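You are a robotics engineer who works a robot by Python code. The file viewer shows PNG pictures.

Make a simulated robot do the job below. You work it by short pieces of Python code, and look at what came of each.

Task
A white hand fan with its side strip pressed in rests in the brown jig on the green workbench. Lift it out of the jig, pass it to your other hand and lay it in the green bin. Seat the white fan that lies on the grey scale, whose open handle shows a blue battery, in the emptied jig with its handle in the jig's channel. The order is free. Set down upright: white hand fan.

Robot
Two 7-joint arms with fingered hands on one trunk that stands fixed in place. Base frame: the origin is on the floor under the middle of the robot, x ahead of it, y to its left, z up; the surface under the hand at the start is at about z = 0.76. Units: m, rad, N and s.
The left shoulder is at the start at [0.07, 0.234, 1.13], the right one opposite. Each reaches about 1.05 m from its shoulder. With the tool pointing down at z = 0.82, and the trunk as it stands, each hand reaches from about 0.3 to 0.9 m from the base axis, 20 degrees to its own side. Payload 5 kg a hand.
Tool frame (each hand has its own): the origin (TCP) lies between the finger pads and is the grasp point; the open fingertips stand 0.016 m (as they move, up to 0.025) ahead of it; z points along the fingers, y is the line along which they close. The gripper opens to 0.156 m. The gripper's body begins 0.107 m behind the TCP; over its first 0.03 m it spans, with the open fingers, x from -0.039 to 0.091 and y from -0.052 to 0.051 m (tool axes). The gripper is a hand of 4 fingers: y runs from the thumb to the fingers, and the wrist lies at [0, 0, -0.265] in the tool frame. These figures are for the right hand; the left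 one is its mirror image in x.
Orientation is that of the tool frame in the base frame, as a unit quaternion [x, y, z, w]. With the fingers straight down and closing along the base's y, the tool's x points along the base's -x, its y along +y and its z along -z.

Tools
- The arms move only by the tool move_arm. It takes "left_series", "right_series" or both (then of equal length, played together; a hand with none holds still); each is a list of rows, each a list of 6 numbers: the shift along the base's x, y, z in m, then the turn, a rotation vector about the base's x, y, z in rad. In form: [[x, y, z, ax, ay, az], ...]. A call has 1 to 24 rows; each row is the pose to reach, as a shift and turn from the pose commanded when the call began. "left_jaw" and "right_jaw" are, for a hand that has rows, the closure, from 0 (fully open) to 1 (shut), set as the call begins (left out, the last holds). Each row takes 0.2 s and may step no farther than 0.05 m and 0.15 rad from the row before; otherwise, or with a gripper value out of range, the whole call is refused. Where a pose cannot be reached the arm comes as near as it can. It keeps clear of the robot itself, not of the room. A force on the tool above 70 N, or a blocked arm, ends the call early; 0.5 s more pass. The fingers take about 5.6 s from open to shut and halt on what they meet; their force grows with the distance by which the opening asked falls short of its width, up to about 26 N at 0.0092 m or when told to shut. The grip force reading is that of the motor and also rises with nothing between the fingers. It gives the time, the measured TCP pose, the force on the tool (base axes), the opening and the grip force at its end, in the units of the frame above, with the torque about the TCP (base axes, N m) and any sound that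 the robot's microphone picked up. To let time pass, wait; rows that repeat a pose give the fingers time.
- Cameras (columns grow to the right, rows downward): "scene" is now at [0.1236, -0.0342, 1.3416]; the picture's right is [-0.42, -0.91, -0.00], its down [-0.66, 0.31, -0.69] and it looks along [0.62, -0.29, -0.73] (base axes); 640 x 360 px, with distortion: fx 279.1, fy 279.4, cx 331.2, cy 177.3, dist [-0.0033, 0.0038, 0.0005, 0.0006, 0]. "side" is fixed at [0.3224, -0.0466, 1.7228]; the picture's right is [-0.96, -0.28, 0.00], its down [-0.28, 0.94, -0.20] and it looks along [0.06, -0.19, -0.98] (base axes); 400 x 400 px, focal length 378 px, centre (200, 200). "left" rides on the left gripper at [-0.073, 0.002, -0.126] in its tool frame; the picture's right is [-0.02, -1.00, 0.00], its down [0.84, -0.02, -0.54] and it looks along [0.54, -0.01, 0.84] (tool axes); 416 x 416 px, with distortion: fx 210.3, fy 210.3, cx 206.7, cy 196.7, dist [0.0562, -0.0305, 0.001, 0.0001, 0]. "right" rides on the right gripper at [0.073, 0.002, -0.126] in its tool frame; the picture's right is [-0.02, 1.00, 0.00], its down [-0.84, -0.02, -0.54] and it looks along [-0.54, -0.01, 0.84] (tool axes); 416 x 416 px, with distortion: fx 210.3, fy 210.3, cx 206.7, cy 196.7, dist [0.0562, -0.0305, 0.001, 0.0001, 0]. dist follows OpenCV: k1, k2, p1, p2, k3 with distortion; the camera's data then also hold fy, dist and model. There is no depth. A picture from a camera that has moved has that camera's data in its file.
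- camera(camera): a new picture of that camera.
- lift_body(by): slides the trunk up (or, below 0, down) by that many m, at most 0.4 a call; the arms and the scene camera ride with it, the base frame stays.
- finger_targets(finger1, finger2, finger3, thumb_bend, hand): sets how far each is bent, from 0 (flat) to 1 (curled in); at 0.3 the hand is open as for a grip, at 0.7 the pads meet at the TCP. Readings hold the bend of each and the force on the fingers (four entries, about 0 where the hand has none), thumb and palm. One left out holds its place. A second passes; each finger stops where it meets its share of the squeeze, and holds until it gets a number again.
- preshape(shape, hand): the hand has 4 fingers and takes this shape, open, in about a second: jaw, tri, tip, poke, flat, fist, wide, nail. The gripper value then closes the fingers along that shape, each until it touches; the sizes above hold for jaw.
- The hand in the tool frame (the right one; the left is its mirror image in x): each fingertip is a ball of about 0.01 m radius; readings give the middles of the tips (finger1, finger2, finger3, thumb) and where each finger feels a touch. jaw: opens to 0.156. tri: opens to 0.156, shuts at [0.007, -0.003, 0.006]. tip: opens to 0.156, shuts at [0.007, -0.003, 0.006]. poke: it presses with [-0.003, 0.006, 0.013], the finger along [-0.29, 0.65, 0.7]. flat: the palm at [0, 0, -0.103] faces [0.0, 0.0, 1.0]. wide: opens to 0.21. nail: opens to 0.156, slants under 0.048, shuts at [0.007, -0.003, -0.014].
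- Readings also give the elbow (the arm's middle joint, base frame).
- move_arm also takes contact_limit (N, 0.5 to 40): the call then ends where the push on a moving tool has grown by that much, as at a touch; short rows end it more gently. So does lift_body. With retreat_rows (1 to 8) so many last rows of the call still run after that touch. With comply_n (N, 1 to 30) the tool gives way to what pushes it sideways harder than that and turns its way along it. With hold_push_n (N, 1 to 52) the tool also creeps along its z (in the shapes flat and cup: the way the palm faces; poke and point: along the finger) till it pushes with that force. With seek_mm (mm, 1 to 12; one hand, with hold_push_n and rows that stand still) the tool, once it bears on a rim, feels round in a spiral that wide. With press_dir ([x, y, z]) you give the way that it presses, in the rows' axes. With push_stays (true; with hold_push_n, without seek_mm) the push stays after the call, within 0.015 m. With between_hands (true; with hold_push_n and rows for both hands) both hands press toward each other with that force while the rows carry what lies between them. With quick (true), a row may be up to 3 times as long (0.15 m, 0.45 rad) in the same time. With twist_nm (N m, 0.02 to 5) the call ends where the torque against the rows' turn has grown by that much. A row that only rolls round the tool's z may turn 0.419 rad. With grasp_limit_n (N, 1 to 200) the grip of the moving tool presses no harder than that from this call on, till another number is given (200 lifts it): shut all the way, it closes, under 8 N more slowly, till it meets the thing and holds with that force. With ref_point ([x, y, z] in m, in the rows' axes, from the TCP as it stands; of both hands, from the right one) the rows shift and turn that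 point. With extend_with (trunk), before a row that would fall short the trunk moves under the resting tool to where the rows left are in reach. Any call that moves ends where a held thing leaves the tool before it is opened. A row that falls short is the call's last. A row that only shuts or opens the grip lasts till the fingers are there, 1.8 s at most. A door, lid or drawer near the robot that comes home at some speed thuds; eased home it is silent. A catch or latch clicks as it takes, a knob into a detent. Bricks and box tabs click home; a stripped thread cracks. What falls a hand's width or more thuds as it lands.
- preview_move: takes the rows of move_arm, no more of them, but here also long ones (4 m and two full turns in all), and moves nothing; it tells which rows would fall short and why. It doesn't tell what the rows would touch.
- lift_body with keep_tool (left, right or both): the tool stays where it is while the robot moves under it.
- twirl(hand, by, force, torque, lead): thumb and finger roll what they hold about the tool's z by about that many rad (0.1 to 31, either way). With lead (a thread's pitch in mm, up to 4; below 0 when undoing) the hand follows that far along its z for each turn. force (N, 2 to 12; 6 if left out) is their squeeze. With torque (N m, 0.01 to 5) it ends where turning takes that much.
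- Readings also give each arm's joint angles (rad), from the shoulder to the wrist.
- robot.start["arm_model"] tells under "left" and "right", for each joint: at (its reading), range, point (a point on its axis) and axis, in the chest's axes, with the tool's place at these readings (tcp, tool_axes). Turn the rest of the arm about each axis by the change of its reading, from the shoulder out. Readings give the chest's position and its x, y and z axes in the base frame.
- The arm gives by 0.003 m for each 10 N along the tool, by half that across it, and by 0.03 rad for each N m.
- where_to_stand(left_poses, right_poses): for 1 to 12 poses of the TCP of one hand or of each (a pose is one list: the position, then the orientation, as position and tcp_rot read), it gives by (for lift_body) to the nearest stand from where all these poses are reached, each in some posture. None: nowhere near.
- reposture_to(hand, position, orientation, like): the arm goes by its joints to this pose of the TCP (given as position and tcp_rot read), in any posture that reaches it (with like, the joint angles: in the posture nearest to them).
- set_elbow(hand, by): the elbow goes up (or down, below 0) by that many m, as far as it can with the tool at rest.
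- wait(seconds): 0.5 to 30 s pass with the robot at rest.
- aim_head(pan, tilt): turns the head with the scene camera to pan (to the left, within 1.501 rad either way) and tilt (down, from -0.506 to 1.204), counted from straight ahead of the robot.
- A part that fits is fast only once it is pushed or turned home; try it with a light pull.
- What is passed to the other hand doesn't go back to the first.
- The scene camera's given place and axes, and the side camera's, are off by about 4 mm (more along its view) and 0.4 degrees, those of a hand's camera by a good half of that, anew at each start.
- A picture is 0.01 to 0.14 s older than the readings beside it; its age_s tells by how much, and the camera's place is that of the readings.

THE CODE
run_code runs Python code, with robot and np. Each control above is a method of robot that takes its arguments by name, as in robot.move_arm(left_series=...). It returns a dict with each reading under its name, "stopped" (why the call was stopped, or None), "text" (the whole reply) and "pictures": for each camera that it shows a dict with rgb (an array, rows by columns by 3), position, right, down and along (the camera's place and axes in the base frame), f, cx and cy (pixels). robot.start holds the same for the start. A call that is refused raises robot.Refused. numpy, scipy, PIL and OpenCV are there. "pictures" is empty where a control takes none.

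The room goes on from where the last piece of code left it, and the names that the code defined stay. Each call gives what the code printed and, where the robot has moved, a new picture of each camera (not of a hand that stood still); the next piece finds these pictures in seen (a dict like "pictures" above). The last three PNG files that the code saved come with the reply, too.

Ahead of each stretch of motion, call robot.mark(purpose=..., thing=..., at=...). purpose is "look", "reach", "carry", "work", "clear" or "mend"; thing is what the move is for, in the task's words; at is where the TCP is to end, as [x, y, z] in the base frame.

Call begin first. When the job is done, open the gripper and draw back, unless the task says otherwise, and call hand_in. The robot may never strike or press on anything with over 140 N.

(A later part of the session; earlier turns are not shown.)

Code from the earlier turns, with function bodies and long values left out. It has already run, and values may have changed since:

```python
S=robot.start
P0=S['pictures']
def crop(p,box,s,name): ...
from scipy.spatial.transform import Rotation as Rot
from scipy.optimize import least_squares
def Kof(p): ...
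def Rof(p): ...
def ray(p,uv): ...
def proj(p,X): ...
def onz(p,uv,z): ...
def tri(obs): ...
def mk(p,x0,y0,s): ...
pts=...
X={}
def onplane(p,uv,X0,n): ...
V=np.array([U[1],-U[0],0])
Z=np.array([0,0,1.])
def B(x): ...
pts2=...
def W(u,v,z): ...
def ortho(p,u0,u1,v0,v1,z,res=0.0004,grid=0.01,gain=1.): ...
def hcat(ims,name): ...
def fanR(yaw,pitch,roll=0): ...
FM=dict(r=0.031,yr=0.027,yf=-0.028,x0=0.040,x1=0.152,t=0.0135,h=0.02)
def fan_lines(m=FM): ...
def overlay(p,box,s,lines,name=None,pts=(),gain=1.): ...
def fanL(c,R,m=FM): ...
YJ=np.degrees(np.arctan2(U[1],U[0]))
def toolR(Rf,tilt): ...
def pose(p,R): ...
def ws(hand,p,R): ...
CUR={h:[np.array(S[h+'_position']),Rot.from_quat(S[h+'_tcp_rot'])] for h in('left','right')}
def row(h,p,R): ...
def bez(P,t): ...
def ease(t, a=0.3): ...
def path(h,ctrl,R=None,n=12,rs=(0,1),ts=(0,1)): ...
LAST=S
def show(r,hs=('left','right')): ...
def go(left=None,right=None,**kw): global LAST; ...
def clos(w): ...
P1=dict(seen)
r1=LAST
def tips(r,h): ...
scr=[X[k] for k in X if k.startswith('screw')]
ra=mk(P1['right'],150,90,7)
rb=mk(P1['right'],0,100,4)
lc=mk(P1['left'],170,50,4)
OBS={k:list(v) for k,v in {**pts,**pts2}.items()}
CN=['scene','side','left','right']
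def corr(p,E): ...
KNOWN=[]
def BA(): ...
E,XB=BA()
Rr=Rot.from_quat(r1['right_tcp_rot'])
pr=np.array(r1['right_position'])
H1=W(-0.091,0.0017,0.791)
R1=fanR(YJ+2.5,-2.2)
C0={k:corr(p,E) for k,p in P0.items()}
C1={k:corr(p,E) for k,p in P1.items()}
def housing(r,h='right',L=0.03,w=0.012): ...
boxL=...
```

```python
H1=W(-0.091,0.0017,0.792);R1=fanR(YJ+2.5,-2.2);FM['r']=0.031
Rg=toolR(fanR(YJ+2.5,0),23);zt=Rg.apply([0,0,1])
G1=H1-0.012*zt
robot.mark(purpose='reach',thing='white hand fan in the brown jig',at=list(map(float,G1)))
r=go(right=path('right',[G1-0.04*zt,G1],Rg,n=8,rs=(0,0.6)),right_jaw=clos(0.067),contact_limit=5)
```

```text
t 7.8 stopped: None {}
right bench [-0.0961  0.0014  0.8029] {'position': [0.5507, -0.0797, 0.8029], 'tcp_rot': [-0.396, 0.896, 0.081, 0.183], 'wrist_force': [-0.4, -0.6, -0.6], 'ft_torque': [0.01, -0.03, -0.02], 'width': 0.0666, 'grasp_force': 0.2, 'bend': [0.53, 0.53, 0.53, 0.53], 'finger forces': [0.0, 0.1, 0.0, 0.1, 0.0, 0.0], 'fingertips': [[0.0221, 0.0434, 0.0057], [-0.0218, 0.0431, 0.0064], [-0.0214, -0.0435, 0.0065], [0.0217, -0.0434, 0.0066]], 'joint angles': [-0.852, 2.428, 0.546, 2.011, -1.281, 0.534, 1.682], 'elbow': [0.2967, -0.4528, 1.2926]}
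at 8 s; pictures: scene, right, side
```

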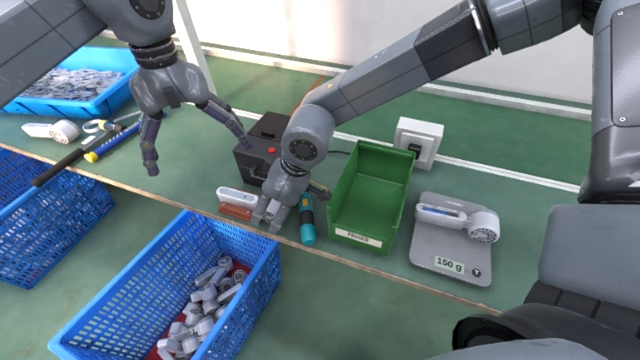

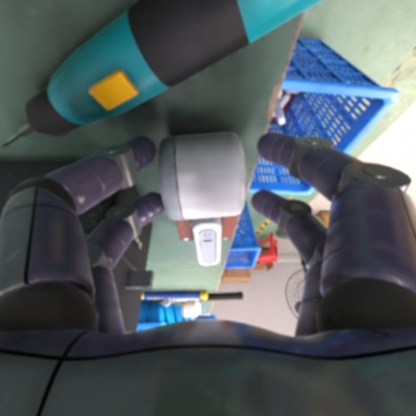

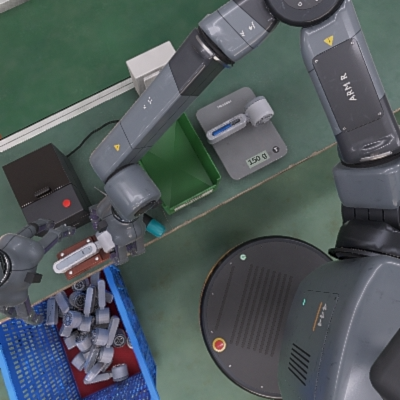

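```python
def grab(extra=()):
    P=dict(seen)
    for c in extra: P[c]=robot.camera(camera=c)['pictures'][c]
    P={k:dict(p,name=k) for k,p in P.items() if k in CN}
    return P,{k:corr(p,E) for k,p in P.items()}
P2,C2=grab(['left']);r2=LAST
hcat([overlay(C2['right'],(120,110,290,280),5,fanL(H1,R1),pts=tips(r2,'right')),overlay(C2['left'],(185,65,335,230),5,fanL(H1,R1),pts=tips(r2,'right'))],'a.png')
overlay(C2['scene'],(210,150,350,250),8,fanL(H1,R1),'b.png',pts=tips(r2,'right'))
```

```text
at 8 s; pictures: a.png, b.png
```

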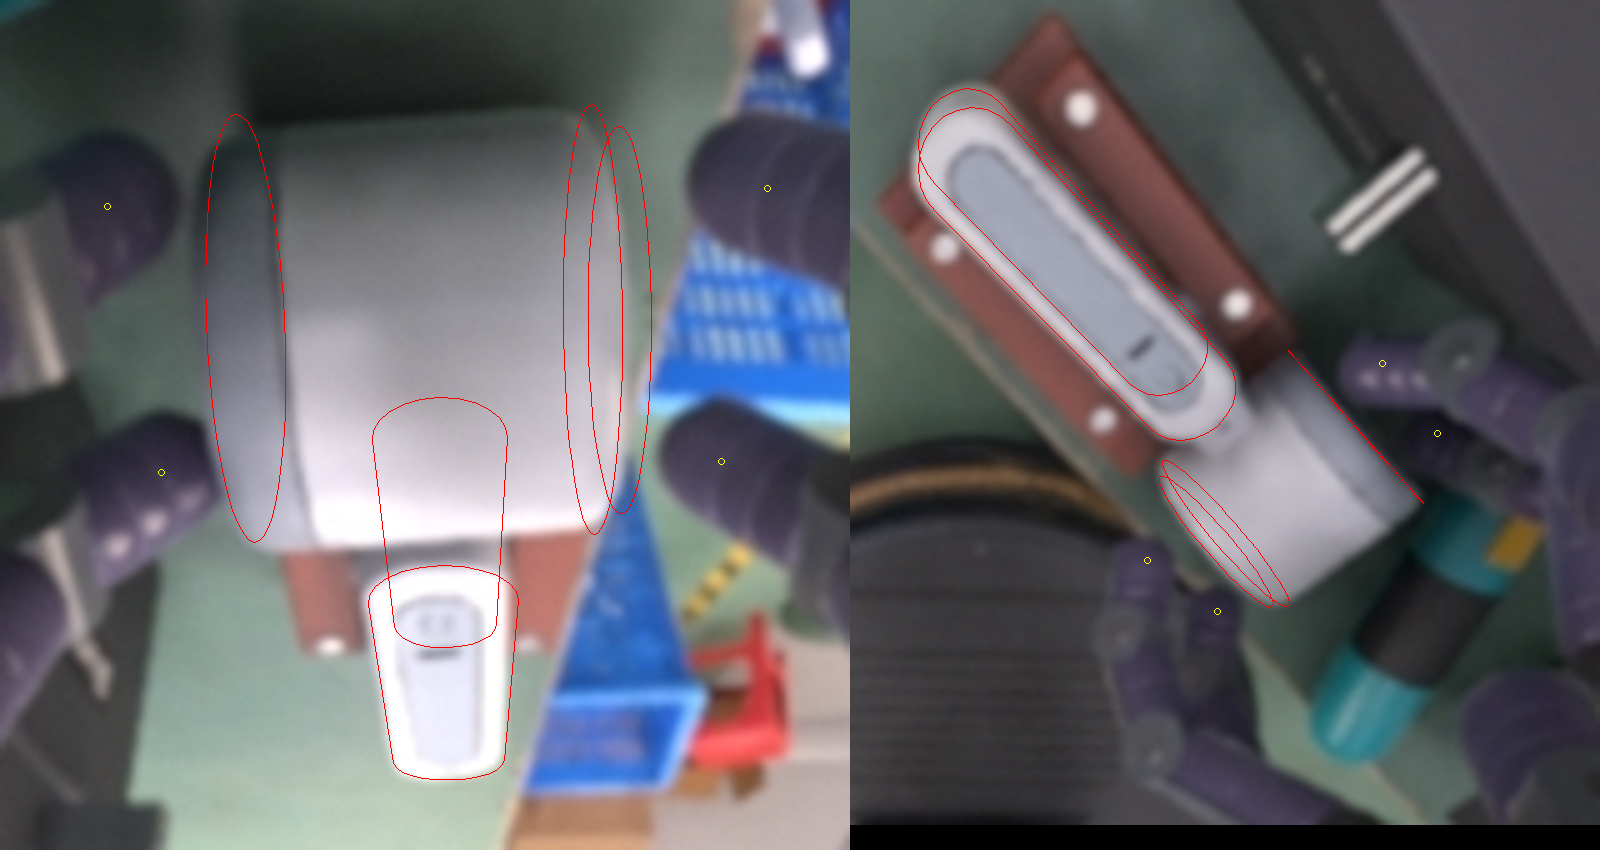

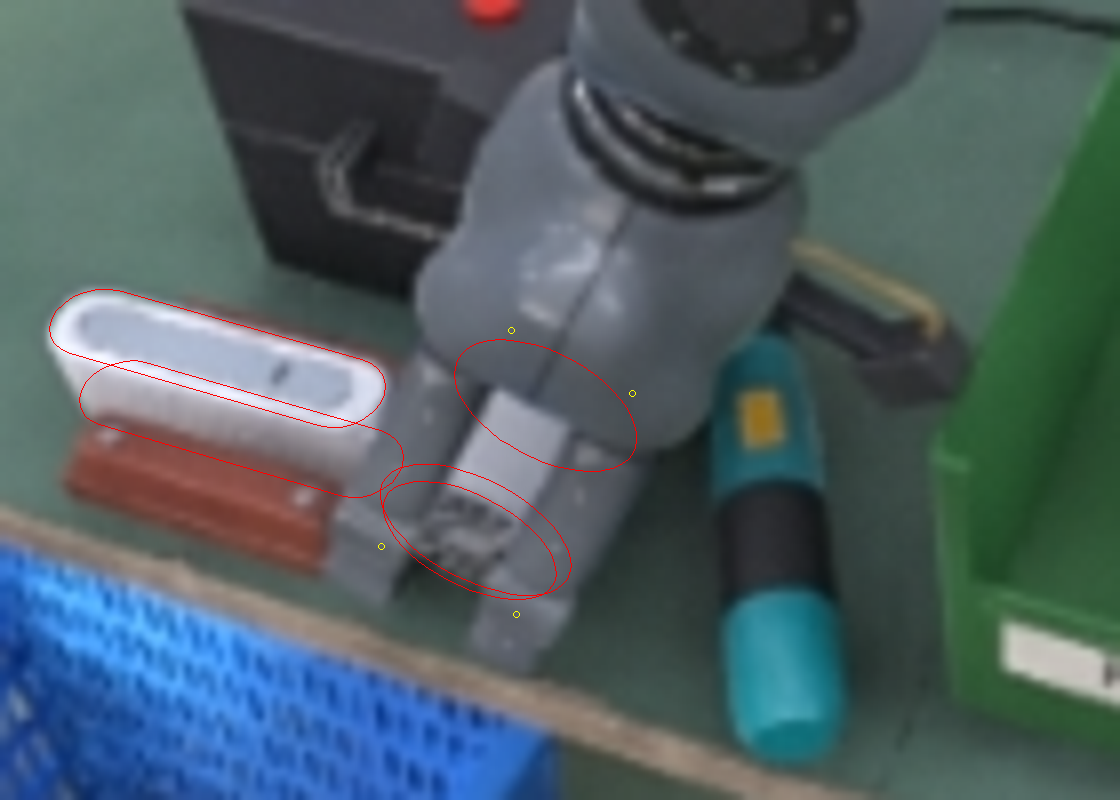

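```python
G1=G1+0.0015*V
robot.mark(purpose='reach',thing='white hand fan in the brown jig',at=list(map(float,G1)))
r=go(right=[(G1,Rg)]*3,right_jaw=1.0,grasp_limit_n=22)
print(r['text'])
```

```text
t 8.9 stopped: None {}
right bench [-0.0943  0.0018  0.8028] {'position': [0.5522, -0.0787, 0.8028], 'tcp_rot': [-0.396, 0.896, 0.081, 0.183], 'wrist_force': [0.2, 0.2, -0.6], 'mean force': [0.1, 0.1, 0.17], 'ft_torque': [-0.01, 0.0, -0.02], 'width': 0.0487, 'grasp_force': 22.3, 'bend': [0.57, 0.57, 0.58, 0.57], 'finger forces': [9.2, 9.1, 9.2, 0.1, 9.1, 0.0], 'fingertips': [[0.0223, 0.0334, 0.0066], [-0.0216, 0.0343, 0.0048], [-0.0217, -0.0335, 0.0058], [0.0221, -0.0341, 0.0058]], 'touch': [[0.0228, 0.026, 0.0061], [-0.0221, 0.0274, 0.0058], [-0.0219, -0.0273, 0.0071], [0.0214, -0.0275, 0.0065]], 'joint angles': [-0.853, 2.428, 0.546, 2.009, -1.279, 0.536, 1.679], 'elbow': [0.2967, -0.4528, 1.2926]}
t: 8.9
left_position: [0.6172, 0.0285, 0.9795]
left_tcp_rot: [0.0, 1.0, 0.0, 0.0]
left_wrist_force: [0.2, 0.1, 0.1]
left_mean force: [-0.03, -0.42, -0.2]
left_ft_torque: [-0.04, -0.01, 0.03]
left_width: 0.1562
left_grasp_force: 0.1
left_shape: jaw
left_bend: [0.3, 0.3, 0.3, 0.3]
left_finger forces: [0.1, 0.0, 0.1, 0.0, 0.0, 0.1]
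left_fingertips: [[-0.021, 0.0879, 0.0057], [0.0222, 0.0885, 0.0067], [0.0216, -0.0878, 0.006], [-0.0224, -0.0881, 0.006]]
left_joint angles: [1.56, 0.496, -1.295, 1.415, -1.623, 1.836, -0.658]
left_elbow: [0.3947, 0.3734, 1.1359]
right_position: [0.5522, -0.0787, 0.8028]
right_tcp_rot: [-0.396, 0.896, 0.081, 0.183]
right_wrist_force: [0.2, 0.2, -0.6]
right_mean force: [0.1, 0.1, 0.17]
right_ft_torque: [-0.01, 0.0, -0.02]
right_width: 0.0487
right_grasp_force: 22.3
right_shape: jaw
right_bend: [0.57, 0.57, 0.58, 0.57]
right_finger forces: [9.2, 9.1, 9.2, 0.1, 9.1, 0.0]
right_fingertips: [[0.0223, 0.0334, 0.0066], [-0.0216, 0.0343, 0.0048], [-0.0217, -0.0335, 0.0058], [0.0221, -0.0341, 0.0058]]
right_touch: [[0.0228, 0.026, 0.0061], [-0.0221, 0.0274, 0.0058], [-0.0219, -0.0273, 0.0071], [0.0214, -0.0275, 0.0065]]
right_joint angles: [-0.853, 2.428, 0.546, 2.009, -1.279, 0.536, 1.679]
right_elbow: [0.2967, -0.4528, 1.2926]
right joints allow a turn about the tool's z of: [1.396, -4.712]
trunk travel left (down, up): [-0.515, 0.425]
chest position: [0.0007, -0.0004, 1.1287]
chest axes: [[1.0, 0.0, -0.0003], [0.0, 1.0, 0.0001], [0.0003, -0.0001, 1.0]]
head pan, tilt: [-0.435, 0.812]
at 9 s; pictures: scene, right, side
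```

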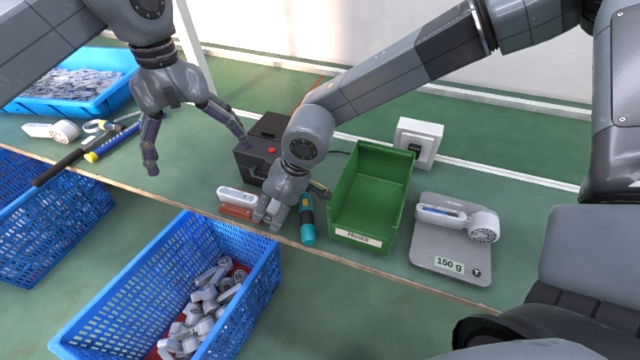

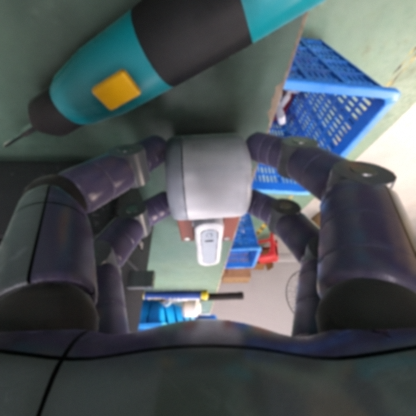

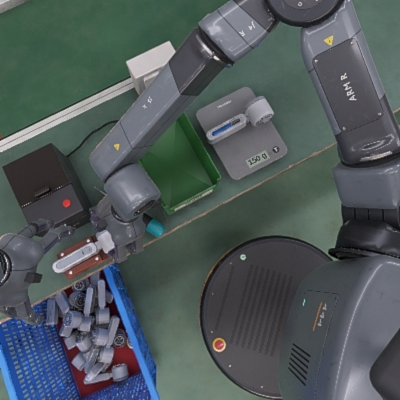

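```python
P3,C3=grab(['left']);r3=LAST
def tool(r,h): return np.array(r[h+'_position']),Rot.from_quat(r[h+'_tcp_rot'])
H1=W(-0.0908,0.0024,0.792)
p3,R3=tool(r3,'right')
Hin=R3.inv().apply(H1-p3);Rin=R3.inv()*R1   # fan in the right tool frame
print(Hin)
Gho=W(-0.175,-0.02,0.946)
Hho=Gho+Rg.apply(Hin);Rho=Rg*Rin
RL=toolR(Rho,0);gl=np.array([0.109,0,0.0145])
GL=Hho+Rho.apply(gl);preL=GL+Rho.apply([0,0,0.06])
n=14
pr_=path('right',[G1+0.09*Z,G1+0.14*Z,Gho],n=n)
pl_=path('left',[CUR['left'][0]+0.03*Z,preL],RL,n=n)
print([B(p).round(3).tolist() for p,_ in pr_]);print(B(preL))
print(robot.preview_move(right_series=[row('right',*x) for x in pr_],left_series=[row('left',*x) for x in pl_])['text'])
robot.mark(purpose='carry',thing='white hand fan',at=list(map(float,Gho)))
r=go(right=pr_,left=pl_,left_jaw=clos(0.055))
```

```text
[ 0.001  -0.0008  0.0113]
[[-0.096, 0.003, 0.805], [-0.096, 0.003, 0.812], [-0.096, 0.003, 0.824], [-0.096, 0.003, 0.84], [-0.097, 0.003, 0.86], [-0.099, 0.003, 0.88], [-0.103, 0.001, 0.899], [-0.11, -0.001, 0.917], [-0.123, -0.005, 0.931], [-0.14, -0.01, 0.94], [-0.155, -0.014, 0.944], [-0.166, -0.017, 0.945], [-0.173, -0.019, 0.946], [-0.175, -0.02, 0.946]]
[-0.0654 -0.0239  1.0137]
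every row is in reach
left fingertips at the last pose, as now bent (base frame): [[0.504, 0.036, 1.009], [0.474, 0.003, 1.007], [0.604, -0.116, 1.007], [0.633, -0.083, 1.009]]
right fingertips at the last pose, as now bent (base frame): [[0.442, -0.11, 0.932], [0.469, -0.08, 0.95], [0.519, -0.126, 0.95], [0.492, -0.156, 0.932]]
t 12.2 stopped: None {}
left bench [-0.0657 -0.0246  1.014 ] {'position': [0.5537, -0.0398, 1.014], 'tcp_rot': [-0.403, 0.915, 0.007, 0.018], 'wrist_force': [0.2, 0.5, 0.1], 'ft_torque': [-0.02, 0.01, 0.02], 'width': 0.054, 'grasp_force': 0.1, 'bend': [0.56, 0.56, 0.56, 0.56], 'finger forces': [0.0, 0.0, 0.0, 0.0, 0.0, 0.0], 'fingertips': [[-0.0212, 0.0363, 0.006], [0.0215, 0.0368, 0.0062], [0.0223, -0.0366, 0.0055], [-0.0215, -0.037, 0.0069]], 'joint angles': [1.716, 0.396, -1.408, 1.499, -1.487, 1.81, 0.38], 'elbow': [0.404, 0.3382, 1.1848]}
right bench [-0.1764 -0.02    0.9474] {'position': [0.4788, -0.1215, 0.9474], 'tcp_rot': [-0.397, 0.896, 0.082, 0.182], 'wrist_force': [-0.1, 0.7, -0.9], 'ft_torque': [-0.02, 0.07, 0.02], 'width': 0.0489, 'grasp_force': 22.0, 'bend': [0.58, 0.58, 0.58, 0.57], 'finger forces': [19.8, 19.3, 18.4, 0.0, 20.7, 0.1], 'fingertips': [[0.0223, 0.0334, 0.0066], [-0.0216, 0.0343, 0.0048], [-0.0216, -0.0329, 0.0059], [0.0221, -0.0331, 0.0062]], 'touch': [[0.0221, 0.0266, 0.0044], [-0.0222, 0.028, 0.005], [-0.0222, -0.0278, 0.0054], [0.0223, -0.0272, 0.0064]], 'joint angles': [-0.414, 2.072, 0.506, 2.257, -1.199, 0.916, 1.606], 'elbow': [0.1676, -0.5326, 1.2866]}
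at 12 s; pictures: scene, right, left, side
```

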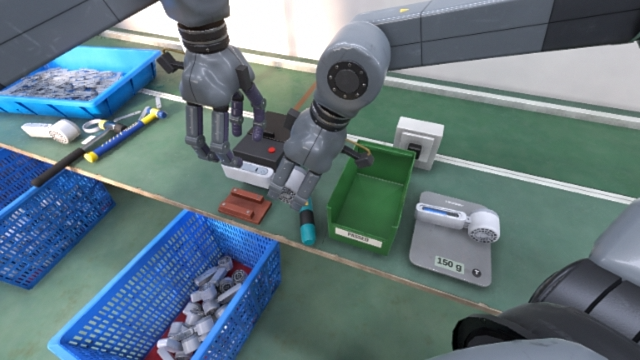

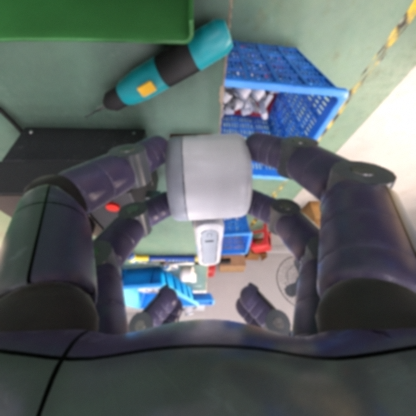

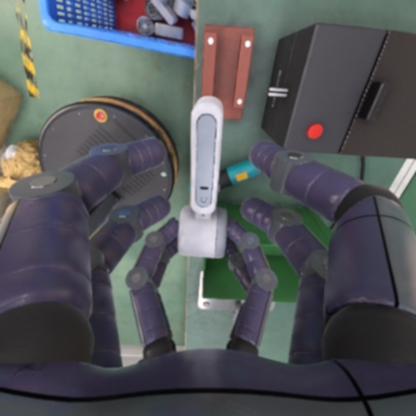

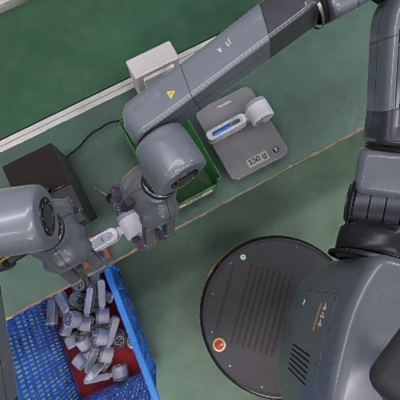

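```python
P4,C4=grab();r4=LAST
p4,R4=tool(r4,'right');H4=p4+R4.apply(Hin);RF4=R4*Rin
hcat([overlay(C4['left'],(130,15,290,300),4,fanL(H4,RF4),pts=list(tips(r4,'right'))+list(tips(r4,'left'))+[XB[k] for k in XB if k.startswith('screw')]),overlay(C4['right'],(120,110,300,340),5,fanL(H4,RF4),pts=tips(r4,'left'))],'a.png')
overlay(C4['scene'],(190,110,330,230),8,fanL(H4,RF4),'b.png',pts=tips(r4,'left'))
overlay(C4['left'],(185,15,300,130),9,[],'c.png')
```

```text
at 12 s; pictures: a.png, b.png, c.png
```

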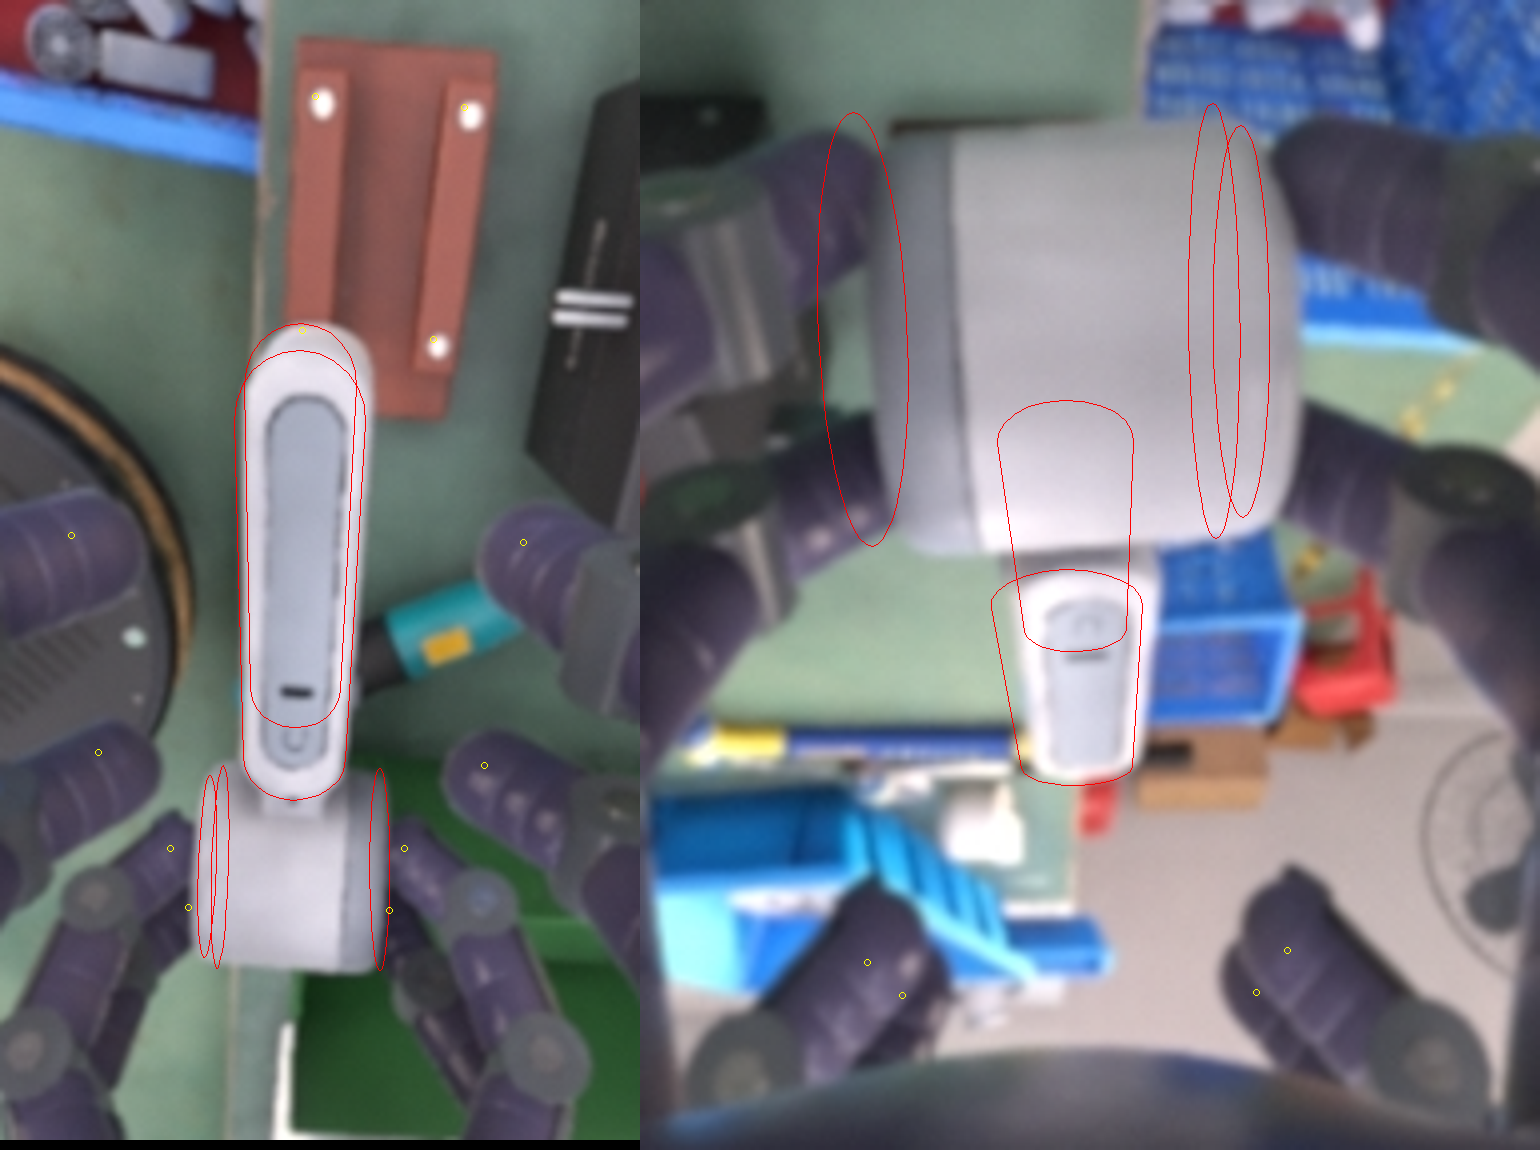

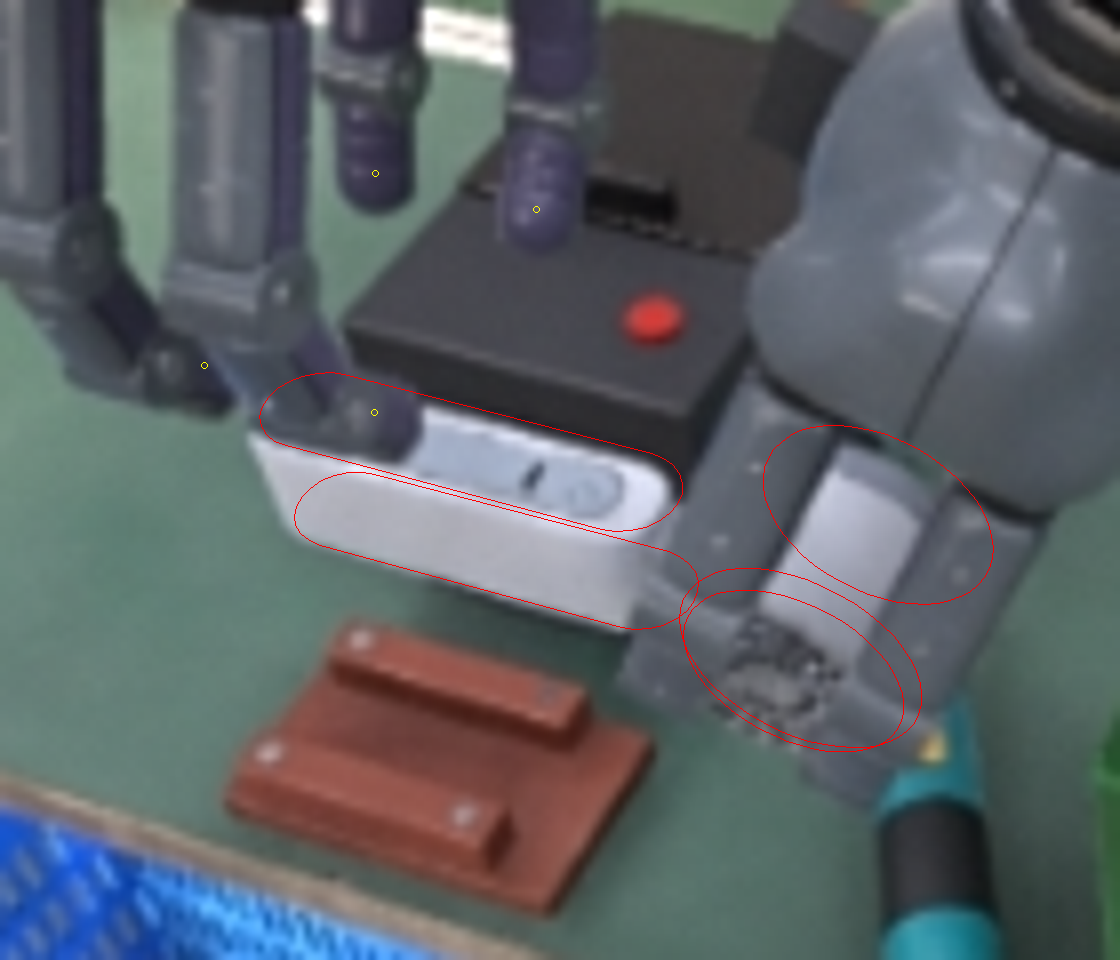

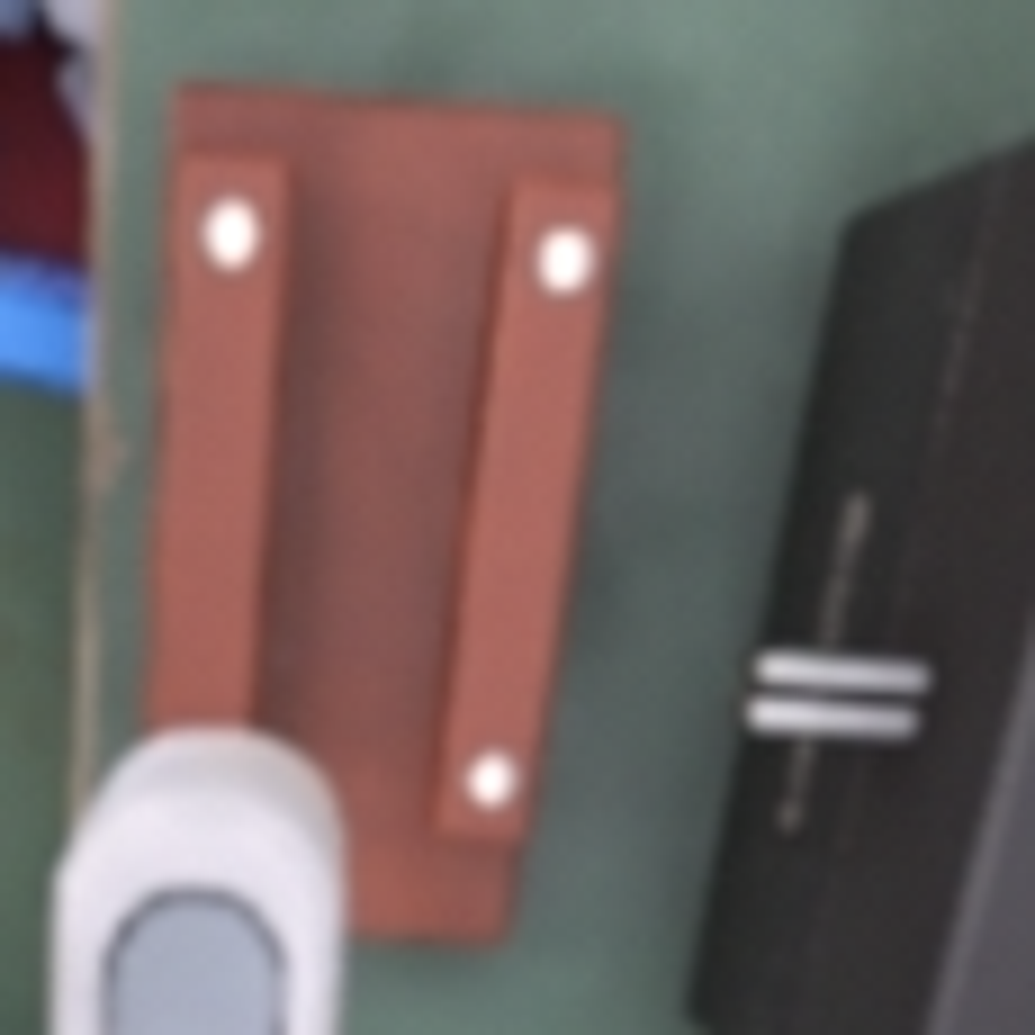

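```python
l4=mk(P4['left'],130,15,4);l4c=mk(P4['left'],185,15,9);s4=mk(P4['scene'],190,110,8);r4a=mk(P4['right'],120-640/5,110,5)
OBS['screw near-tail']+= [l4c(232,234)];OBS['screw far-tail']+=[l4c(564,262),s4(361,637)];OBS['screw far-head']+=[l4c(491,779),s4(547,692)]
OBS['rail tip'].append(l4c(752,690));OBS['rail root'].append(l4c(925,700))
OBS['usb4']=[l4(297,692),s4(533,477),r4a(1089,656)]
OBS['sh4']=[l4(295,770),s4(622,496),r4a(1089,603)]
OBS['st4']=[l4(305,396),r4a(1086,770)]
E,XB=BA()
C4={k:corr(p,E) for k,p in P4.items()}
for k in('usb4','sh4','st4'): print(k,RF4.inv().apply(XB[k]-H4))
for name,o in[('pip+',l4(38,1052)),('pip-',l4(547,1055)),('pip- outer',l4(590,1057)),('dip+',l4(97,897)),('dip-',l4(482,901))]:
    Xw=onplane(corr(o[0],E),o[1],p4+R4.apply([-0.033,0,0]),R4.apply([1,0,0]));print(name,R4.inv().apply(Xw-p4))
for name,uv in[('near in tail',(291,160)),('near in head',(250,715)),('far in tail',(514,182)),('far in head',(443,828)),('far out tail',(614,188)),('near out tail',(184,157))]:
    print(name,B(onz(C4['left'],l4c(*uv)[1],0.789)))
```

```text
rms 0.5254979928699605 {'scene': array([-0.0001,  0.0012, -0.0039, -0.0032, -0.0011,  0.0056]), 'side': array([ 0.0006, -0.001 ,  0.0017, -0.0021, -0.0009,  0.005 ]), 'left': array([-0.0005, -0.0029, -0.001 ,  0.0028,  0.0012,  0.003 ]), 'right': array([-0.0024,  0.0014, -0.0007, -0.0017, -0.0007,  0.0051])}
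screw near-tail [ 0.037  -0.0228  0.7886] [0.0005 0.0006 0.0019]
screw near-head [-0.0331 -0.023   0.7885] [0.0005 0.0005 0.0019]
screw far-tail [0.0369 0.0272 0.7886] [0.0004 0.0005 0.0019]
screw far-head [-0.0333  0.027   0.7888] [0.0004 0.0004 0.0019]
usb [-0.0161  0.0012  0.812 ] [0.0005 0.0005 0.0018]
strip tail [ 0.0537 -0.0016  0.8145] [0.0007 0.0008 0.002 ]
strip head [-0.0397  0.0022  0.8105] [0.0007 0.0007 0.0019]
red button [-0.0498  0.1034  0.8894] [0.0005 0.0006 0.0018]
bin far L top [-0.2388  0.2205  0.8821] [0.0018 0.001  0.0023]
bin far R top [-0.3847  0.2211  0.8827] [0.0015 0.0009 0.0027]
bin near L top [-0.237  -0.0102  0.8826] [0.0021 0.0014 0.0041]
bin near R top [-0.3829 -0.011   0.8824] [0.002  0.0021 0.0046]
bin floor far L [-0.2453  0.2105  0.7684] [0.0019 0.0011 0.0029]
bin floor far R [-0.3778  0.2136  0.7651] [0.0028 0.0032 0.006 ]
lip L [-0.2467 -0.0074  0.8227] [0.0022 0.0016 0.0048]
lip R [-0.3727 -0.0103  0.8264] [0.0021 0.0022 0.0053]
T [-0.5637  0.0065  0.7793] [0.0018 0.0027 0.0051]
batt blue end head [-0.4858  0.1095  0.8187] [0.0022 0.0034 0.0056]
fan2 opening tail [-0.4308  0.1115  0.8131] [0.0024 0.003  0.0056]
fan2 opening head [-0.5104  0.1092  0.823 ] [0.0022 0.0035 0.0057]
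fan2 top tail [-0.4165  0.1119  0.8124] [0.0023 0.0029 0.0054]
fan2 top head [-0.527   0.111   0.8222] [0.0022 0.0037 0.0057]
logo [-0.5093  0.1831  0.778 ] [0.0025 0.004  0.0063]
box top front R [-0.0728  0.0747  0.8807] [0.0007 0.0009 0.0021]
box top front L [0.0473 0.0749 0.8841] [0.0006 0.0006 0.0018]
box bot front R [-0.0748  0.0726  0.7647] [0.0019 0.0009 0.0033]
box bot front L [0.0463 0.0742 0.7636] [0.0008 0.0009 0.0033]
rail tip [-0.0138  0.0507  0.8533] [0.0006 0.0005 0.0018]
rail root [-0.0136  0.0732  0.8543] [0.0006 0.0008 0.0026]
usb4 [-0.0965 -0.0232  0.9562] [0.0009 0.0007 0.0016]
sh4 [-0.1202 -0.0224  0.956 ] [0.0009 0.0007 0.0015]
st4 [-0.0268 -0.0251  0.9577] [0.0008 0.0006 0.0017]
usb4 [0.0772 0.0003 0.0168]
sh4 [0.0535 0.0006 0.0174]
st4 [ 0.1469 -0.001   0.0156]
pip+ [-0.033   0.0591 -0.0516]
pip- [-0.033  -0.0617 -0.0517]
pip- outer [-0.033  -0.0718 -0.0519]
dip+ [-0.033   0.0514 -0.0123]
dip- [-0.033  -0.0512 -0.0125]
near in tail [ 0.0462 -0.0148  0.789 ]
near in head [-0.0263 -0.015   0.789 ]
far in tail [0.0457 0.0182 0.789 ]
far in head [-0.0415  0.0196  0.789 ]
far out tail [0.0459 0.033  0.789 ]
near out tail [ 0.0455 -0.0304  0.789 ]
at 12 s; pictures: none, as the robot has not moved
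```

```python
def balls(p,Xs,rad=0.0095):
    L=[];a=np.linspace(0,2*np.pi,33)
    for x in Xs:
        d=x-p['position'];d/=np.linalg.norm(d);e1=np.cross(d,p['down']);e1/=np.linalg.norm(e1);e2=np.cross(d,e1)
        L.append(x+rad*(np.outer(np.cos(a),e1)+np.outer(np.sin(a),e2)))
    return L
H4n=H4+RF4.apply([0.0038,0.0008,-0.0017]);RF4n=RF4*fanR(-0.7,1.0)
hcat([overlay(C4['left'],(115,80,295,300),5,fanL(H4n,RF4n)+balls(C4['left'],list(tips(r4,'right'))+list(tips(r4,'left')))),overlay(C4['right'],(120,110,300,330),5,fanL(H4n,RF4n)+balls(C4['right'],list(tips(r4,'right'))+list(tips(r4,'left'))))],'a.png')
overlay(C4['scene'],(190,110,330,230),8,fanL(H4n,RF4n)+balls(C4['scene'],tips(r4,'left')),'b.png')
```

```text
at 12 s; pictures: a.png, b.png
```

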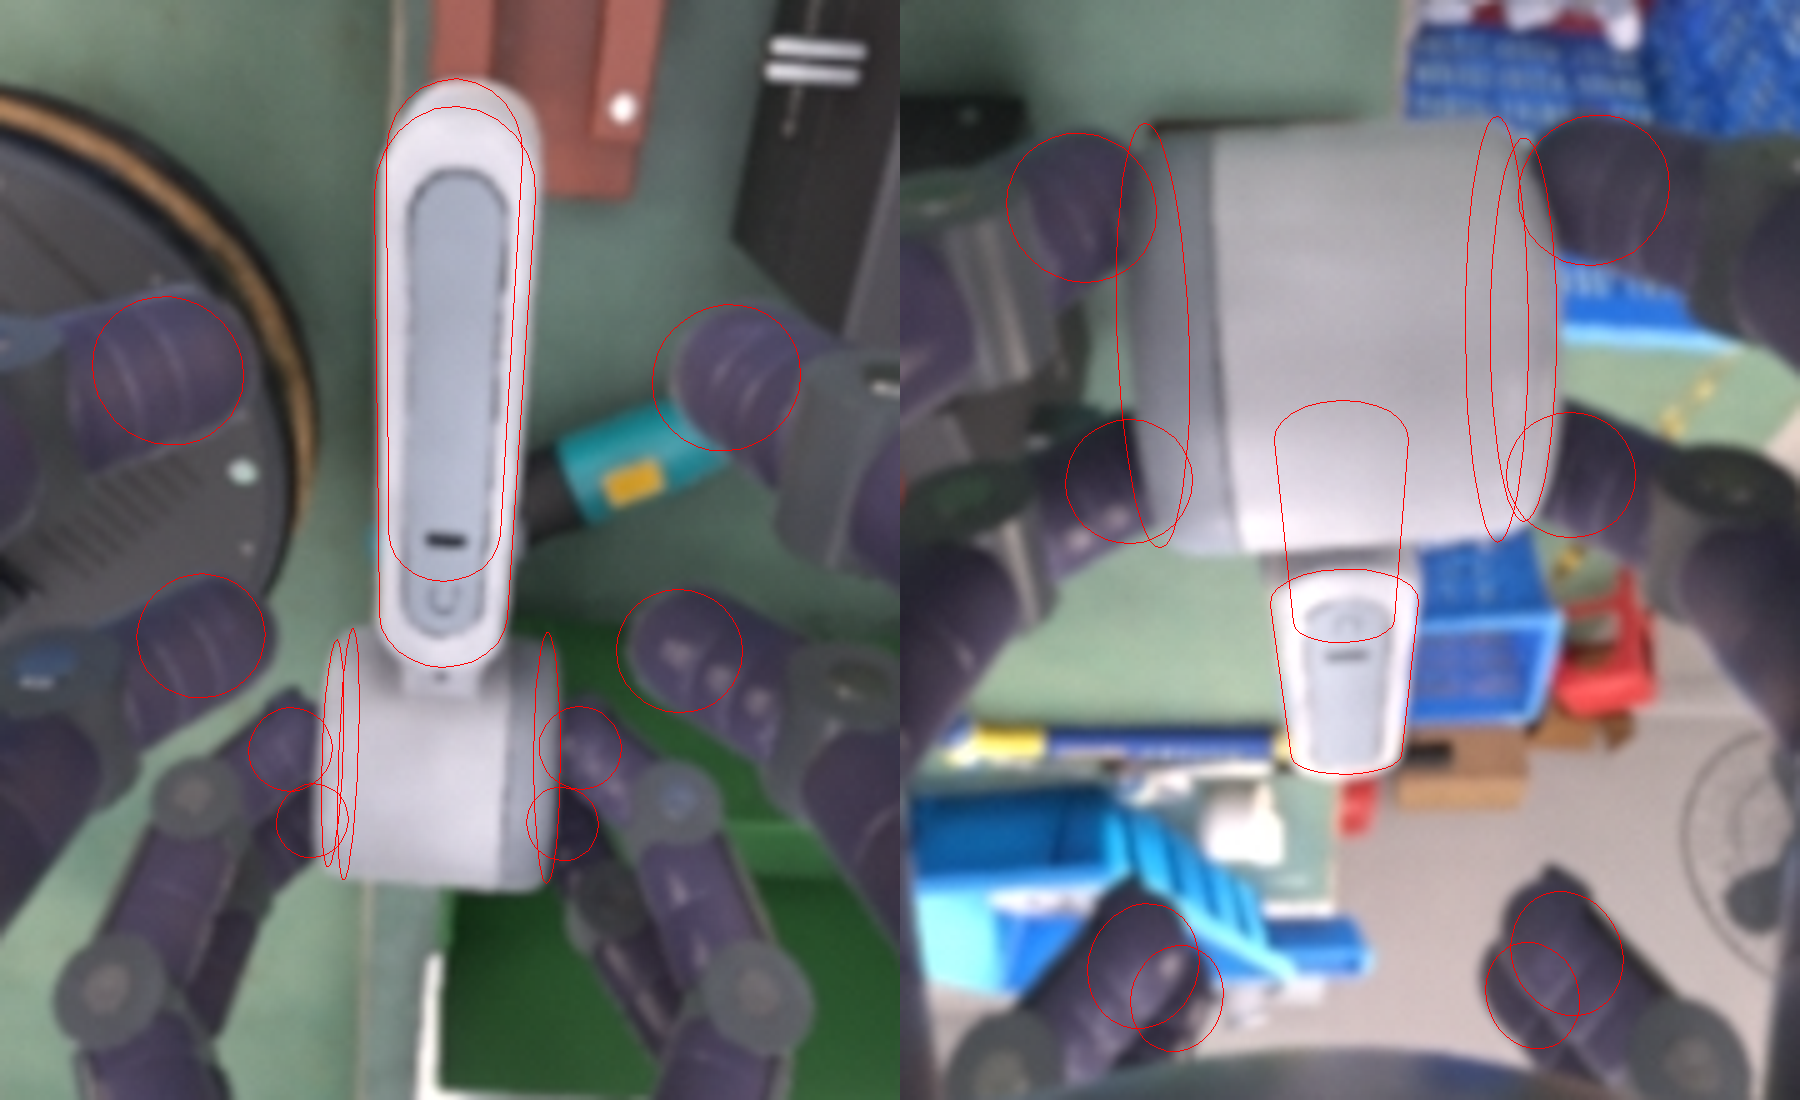

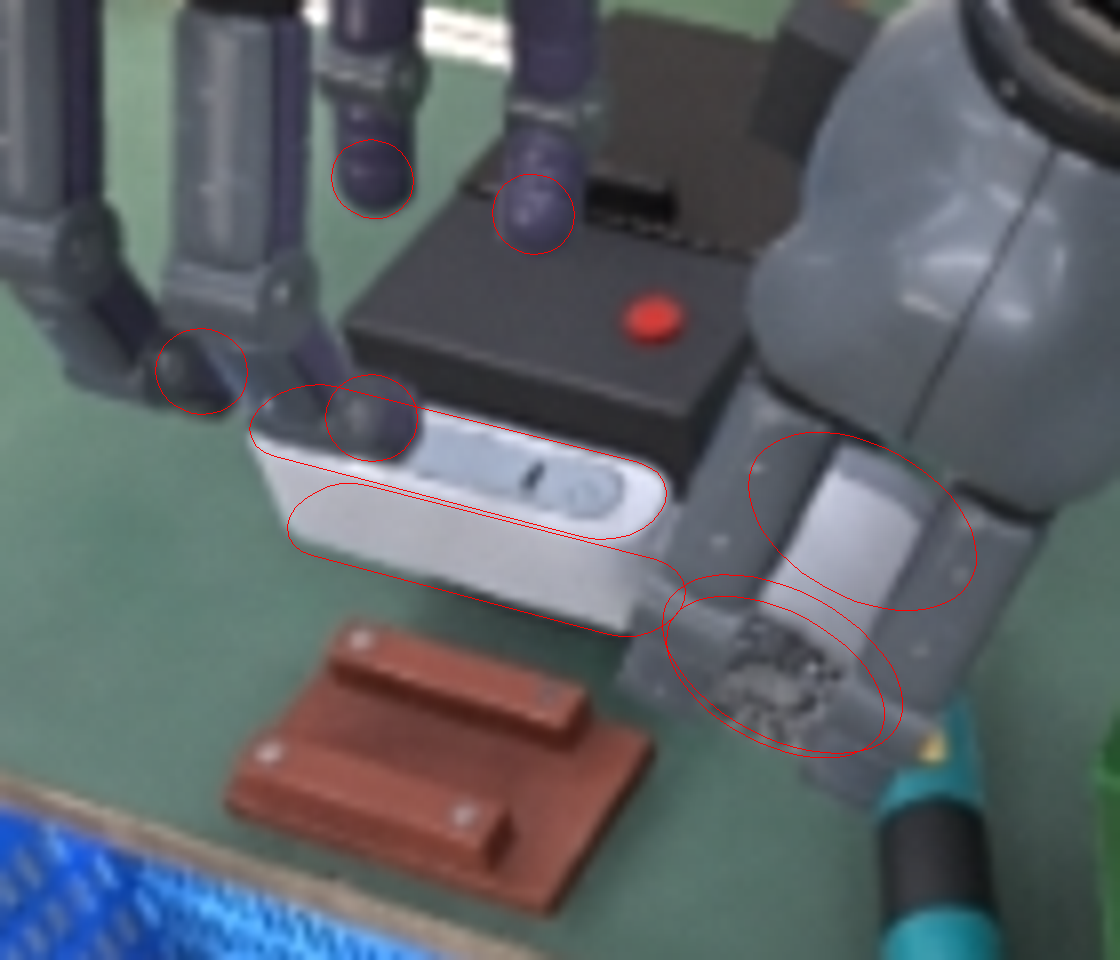

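```python
RF4n=RF4*fanR(-0.7,1.0,-1.2)
RL=toolR(RF4n,0);gl=np.array([0.1085,0.0005,0.014])
GL=H4n+RF4n.apply(gl)
robot.mark(purpose='reach',thing="white hand fan's handle",at=list(map(float,GL)))
r=go(left=path('left',[GL+0.03*Z,GL],RL,n=6),left_jaw=clos(0.042))
if not r['stopped'] and max(r['left_finger forces'])<1:
    r=go(left=[(GL,RL)],left_jaw=1.0,grasp_limit_n=22)
    show(r,['right'])
```

```text
t 13.8 stopped: None {}
left bench [-0.0611 -0.0259  0.9509] {'position': [0.556, -0.0356, 0.9509], 'tcp_rot': [-0.4, 0.916, -0.004, 0.011], 'wrist_force': [0.1, -0.1, -0.2], 'ft_torque': [0.02, 0.02, -0.04], 'width': 0.042, 'grasp_force': 0.0, 'bend': [0.59, 0.59, 0.59, 0.59], 'finger forces': [0.0, 0.0, 0.0, 0.1, 0.0, 0.0], 'fingertips': [[-0.0231, 0.0312, 0.0063], [0.0223, 0.0312, 0.0061], [0.0218, -0.031, 0.0063], [-0.0225, -0.0303, 0.0064]], 'joint angles': [1.628, 0.445, -1.447, 1.562, -1.541, 1.712, 0.374], 'elbow': [0.4008, 0.3548, 1.1528]}
t 15.3 stopped: None {}
left bench [-0.0612 -0.0254  0.9506] {'position': [0.5563, -0.036, 0.9506], 'tcp_rot': [-0.4, 0.916, -0.002, 0.012], 'wrist_force': [1.2, 0.3, 0.4], 'mean force': [0.48, -0.3, -0.1], 'ft_torque': [0.02, -0.13, 0.03], 'width': 0.0235, 'grasp_force': 21.5, 'bend': [0.65, 0.65, 0.65, 0.64], 'finger forces': [20.7, 18.7, 19.0, 0.1, 21.0, 0.0], 'fingertips': [[-0.022, 0.019, 0.0056], [0.022, 0.0199, 0.0048], [0.0222, -0.0197, 0.0064], [-0.0215, -0.0194, 0.0051]], 'touch': [[-0.0223, 0.0137, 0.0051], [0.0217, 0.0131, 0.0052], [0.0215, -0.014, 0.0052], [-0.0231, -0.014, 0.0066]], 'joint angles': [1.63, 0.445, -1.447, 1.562, -1.543, 1.71, 0.374], 'elbow': [0.4012, 0.3558, 1.1531]}
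t 15.3 stopped: None {}
right bench [-0.1764 -0.0202  0.9477] {'position': [0.4787, -0.1214, 0.9477], 'tcp_rot': [-0.397, 0.896, 0.083, 0.183], 'wrist_force': [-0.4, -0.2, -0.6], 'mean force': [-0.44, 0.33, -1.5], 'ft_torque': [-0.02, 0.09, 0.09], 'width': 0.0489, 'grasp_force': 21.8, 'bend': [0.58, 0.58, 0.58, 0.57], 'finger forces': [20.1, 19.8, 18.5, 0.1, 20.6, 0.0], 'fingertips': [[0.0223, 0.0334, 0.0066], [-0.0216, 0.0343, 0.0048], [-0.0216, -0.0329, 0.0059], [0.0221, -0.0331, 0.0062]], 'touch': [[0.022, 0.0277, 0.0047], [-0.022, 0.028, 0.0055], [-0.0221, -0.0272, 0.0062], [0.0211, -0.0268, 0.0064]], 'joint angles': [-0.415, 2.07, 0.506, 2.257, -1.197, 0.918, 1.602], 'elbow': [0.1705, -0.5345, 1.2877]}
at 15 s; pictures: scene, left, side
```

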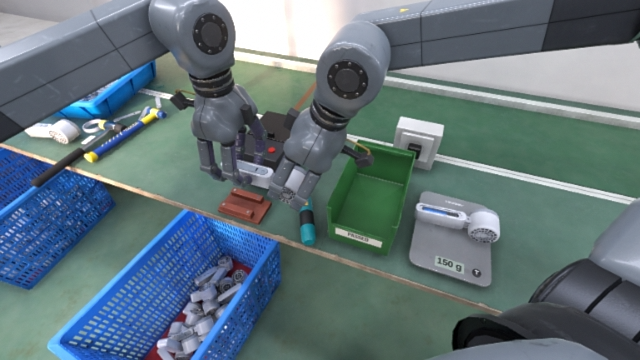

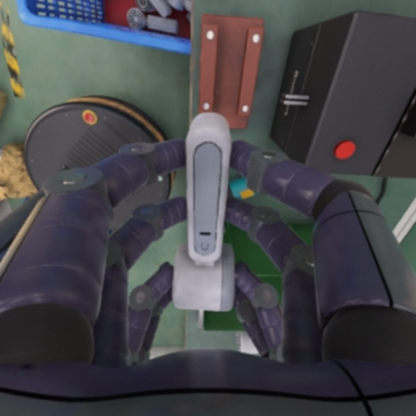

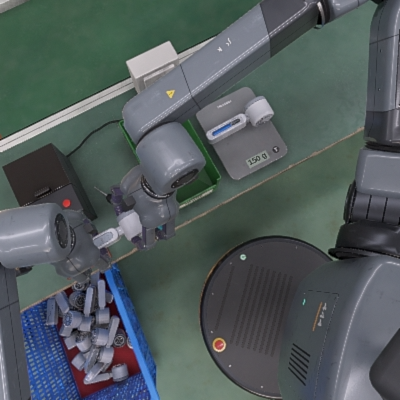

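```python
P5,C5=grab(['right']);r5=LAST
p5,R5=tool(r5,'left')
HinL=R5.inv().apply(H4n+RF4n.apply([0,0.0003,0])-p5);RinL=R5.inv()*RF4n;print(HinL)
hcat([overlay(C5['right'],(100,130,320,340),4,[]),overlay(C5['left'],(180,0,320,140),6,[],pts=[XB[k] for k in XB if k.startswith('screw')])],'a.png')
overlay(C5['left'],(0,90,416,330),4,fanL(H4n,RF4n),'b.png')
C0={k:corr(p,E) for k,p in P0.items()}
H2=W(-0.5685,0.111,0.807);R2=fanR(YJ-0.3,4.6)
hcat([overlay(C0['scene'],(405,185,515,260),8,fanL(H2,R2)),overlay(C0['side'],(195,85,285,160),8,fanL(H2,R2))],'c.png')
```

```text
[ 0.1083 -0.0006  0.0134]
at 15 s; pictures: a.png, b.png, c.png
```

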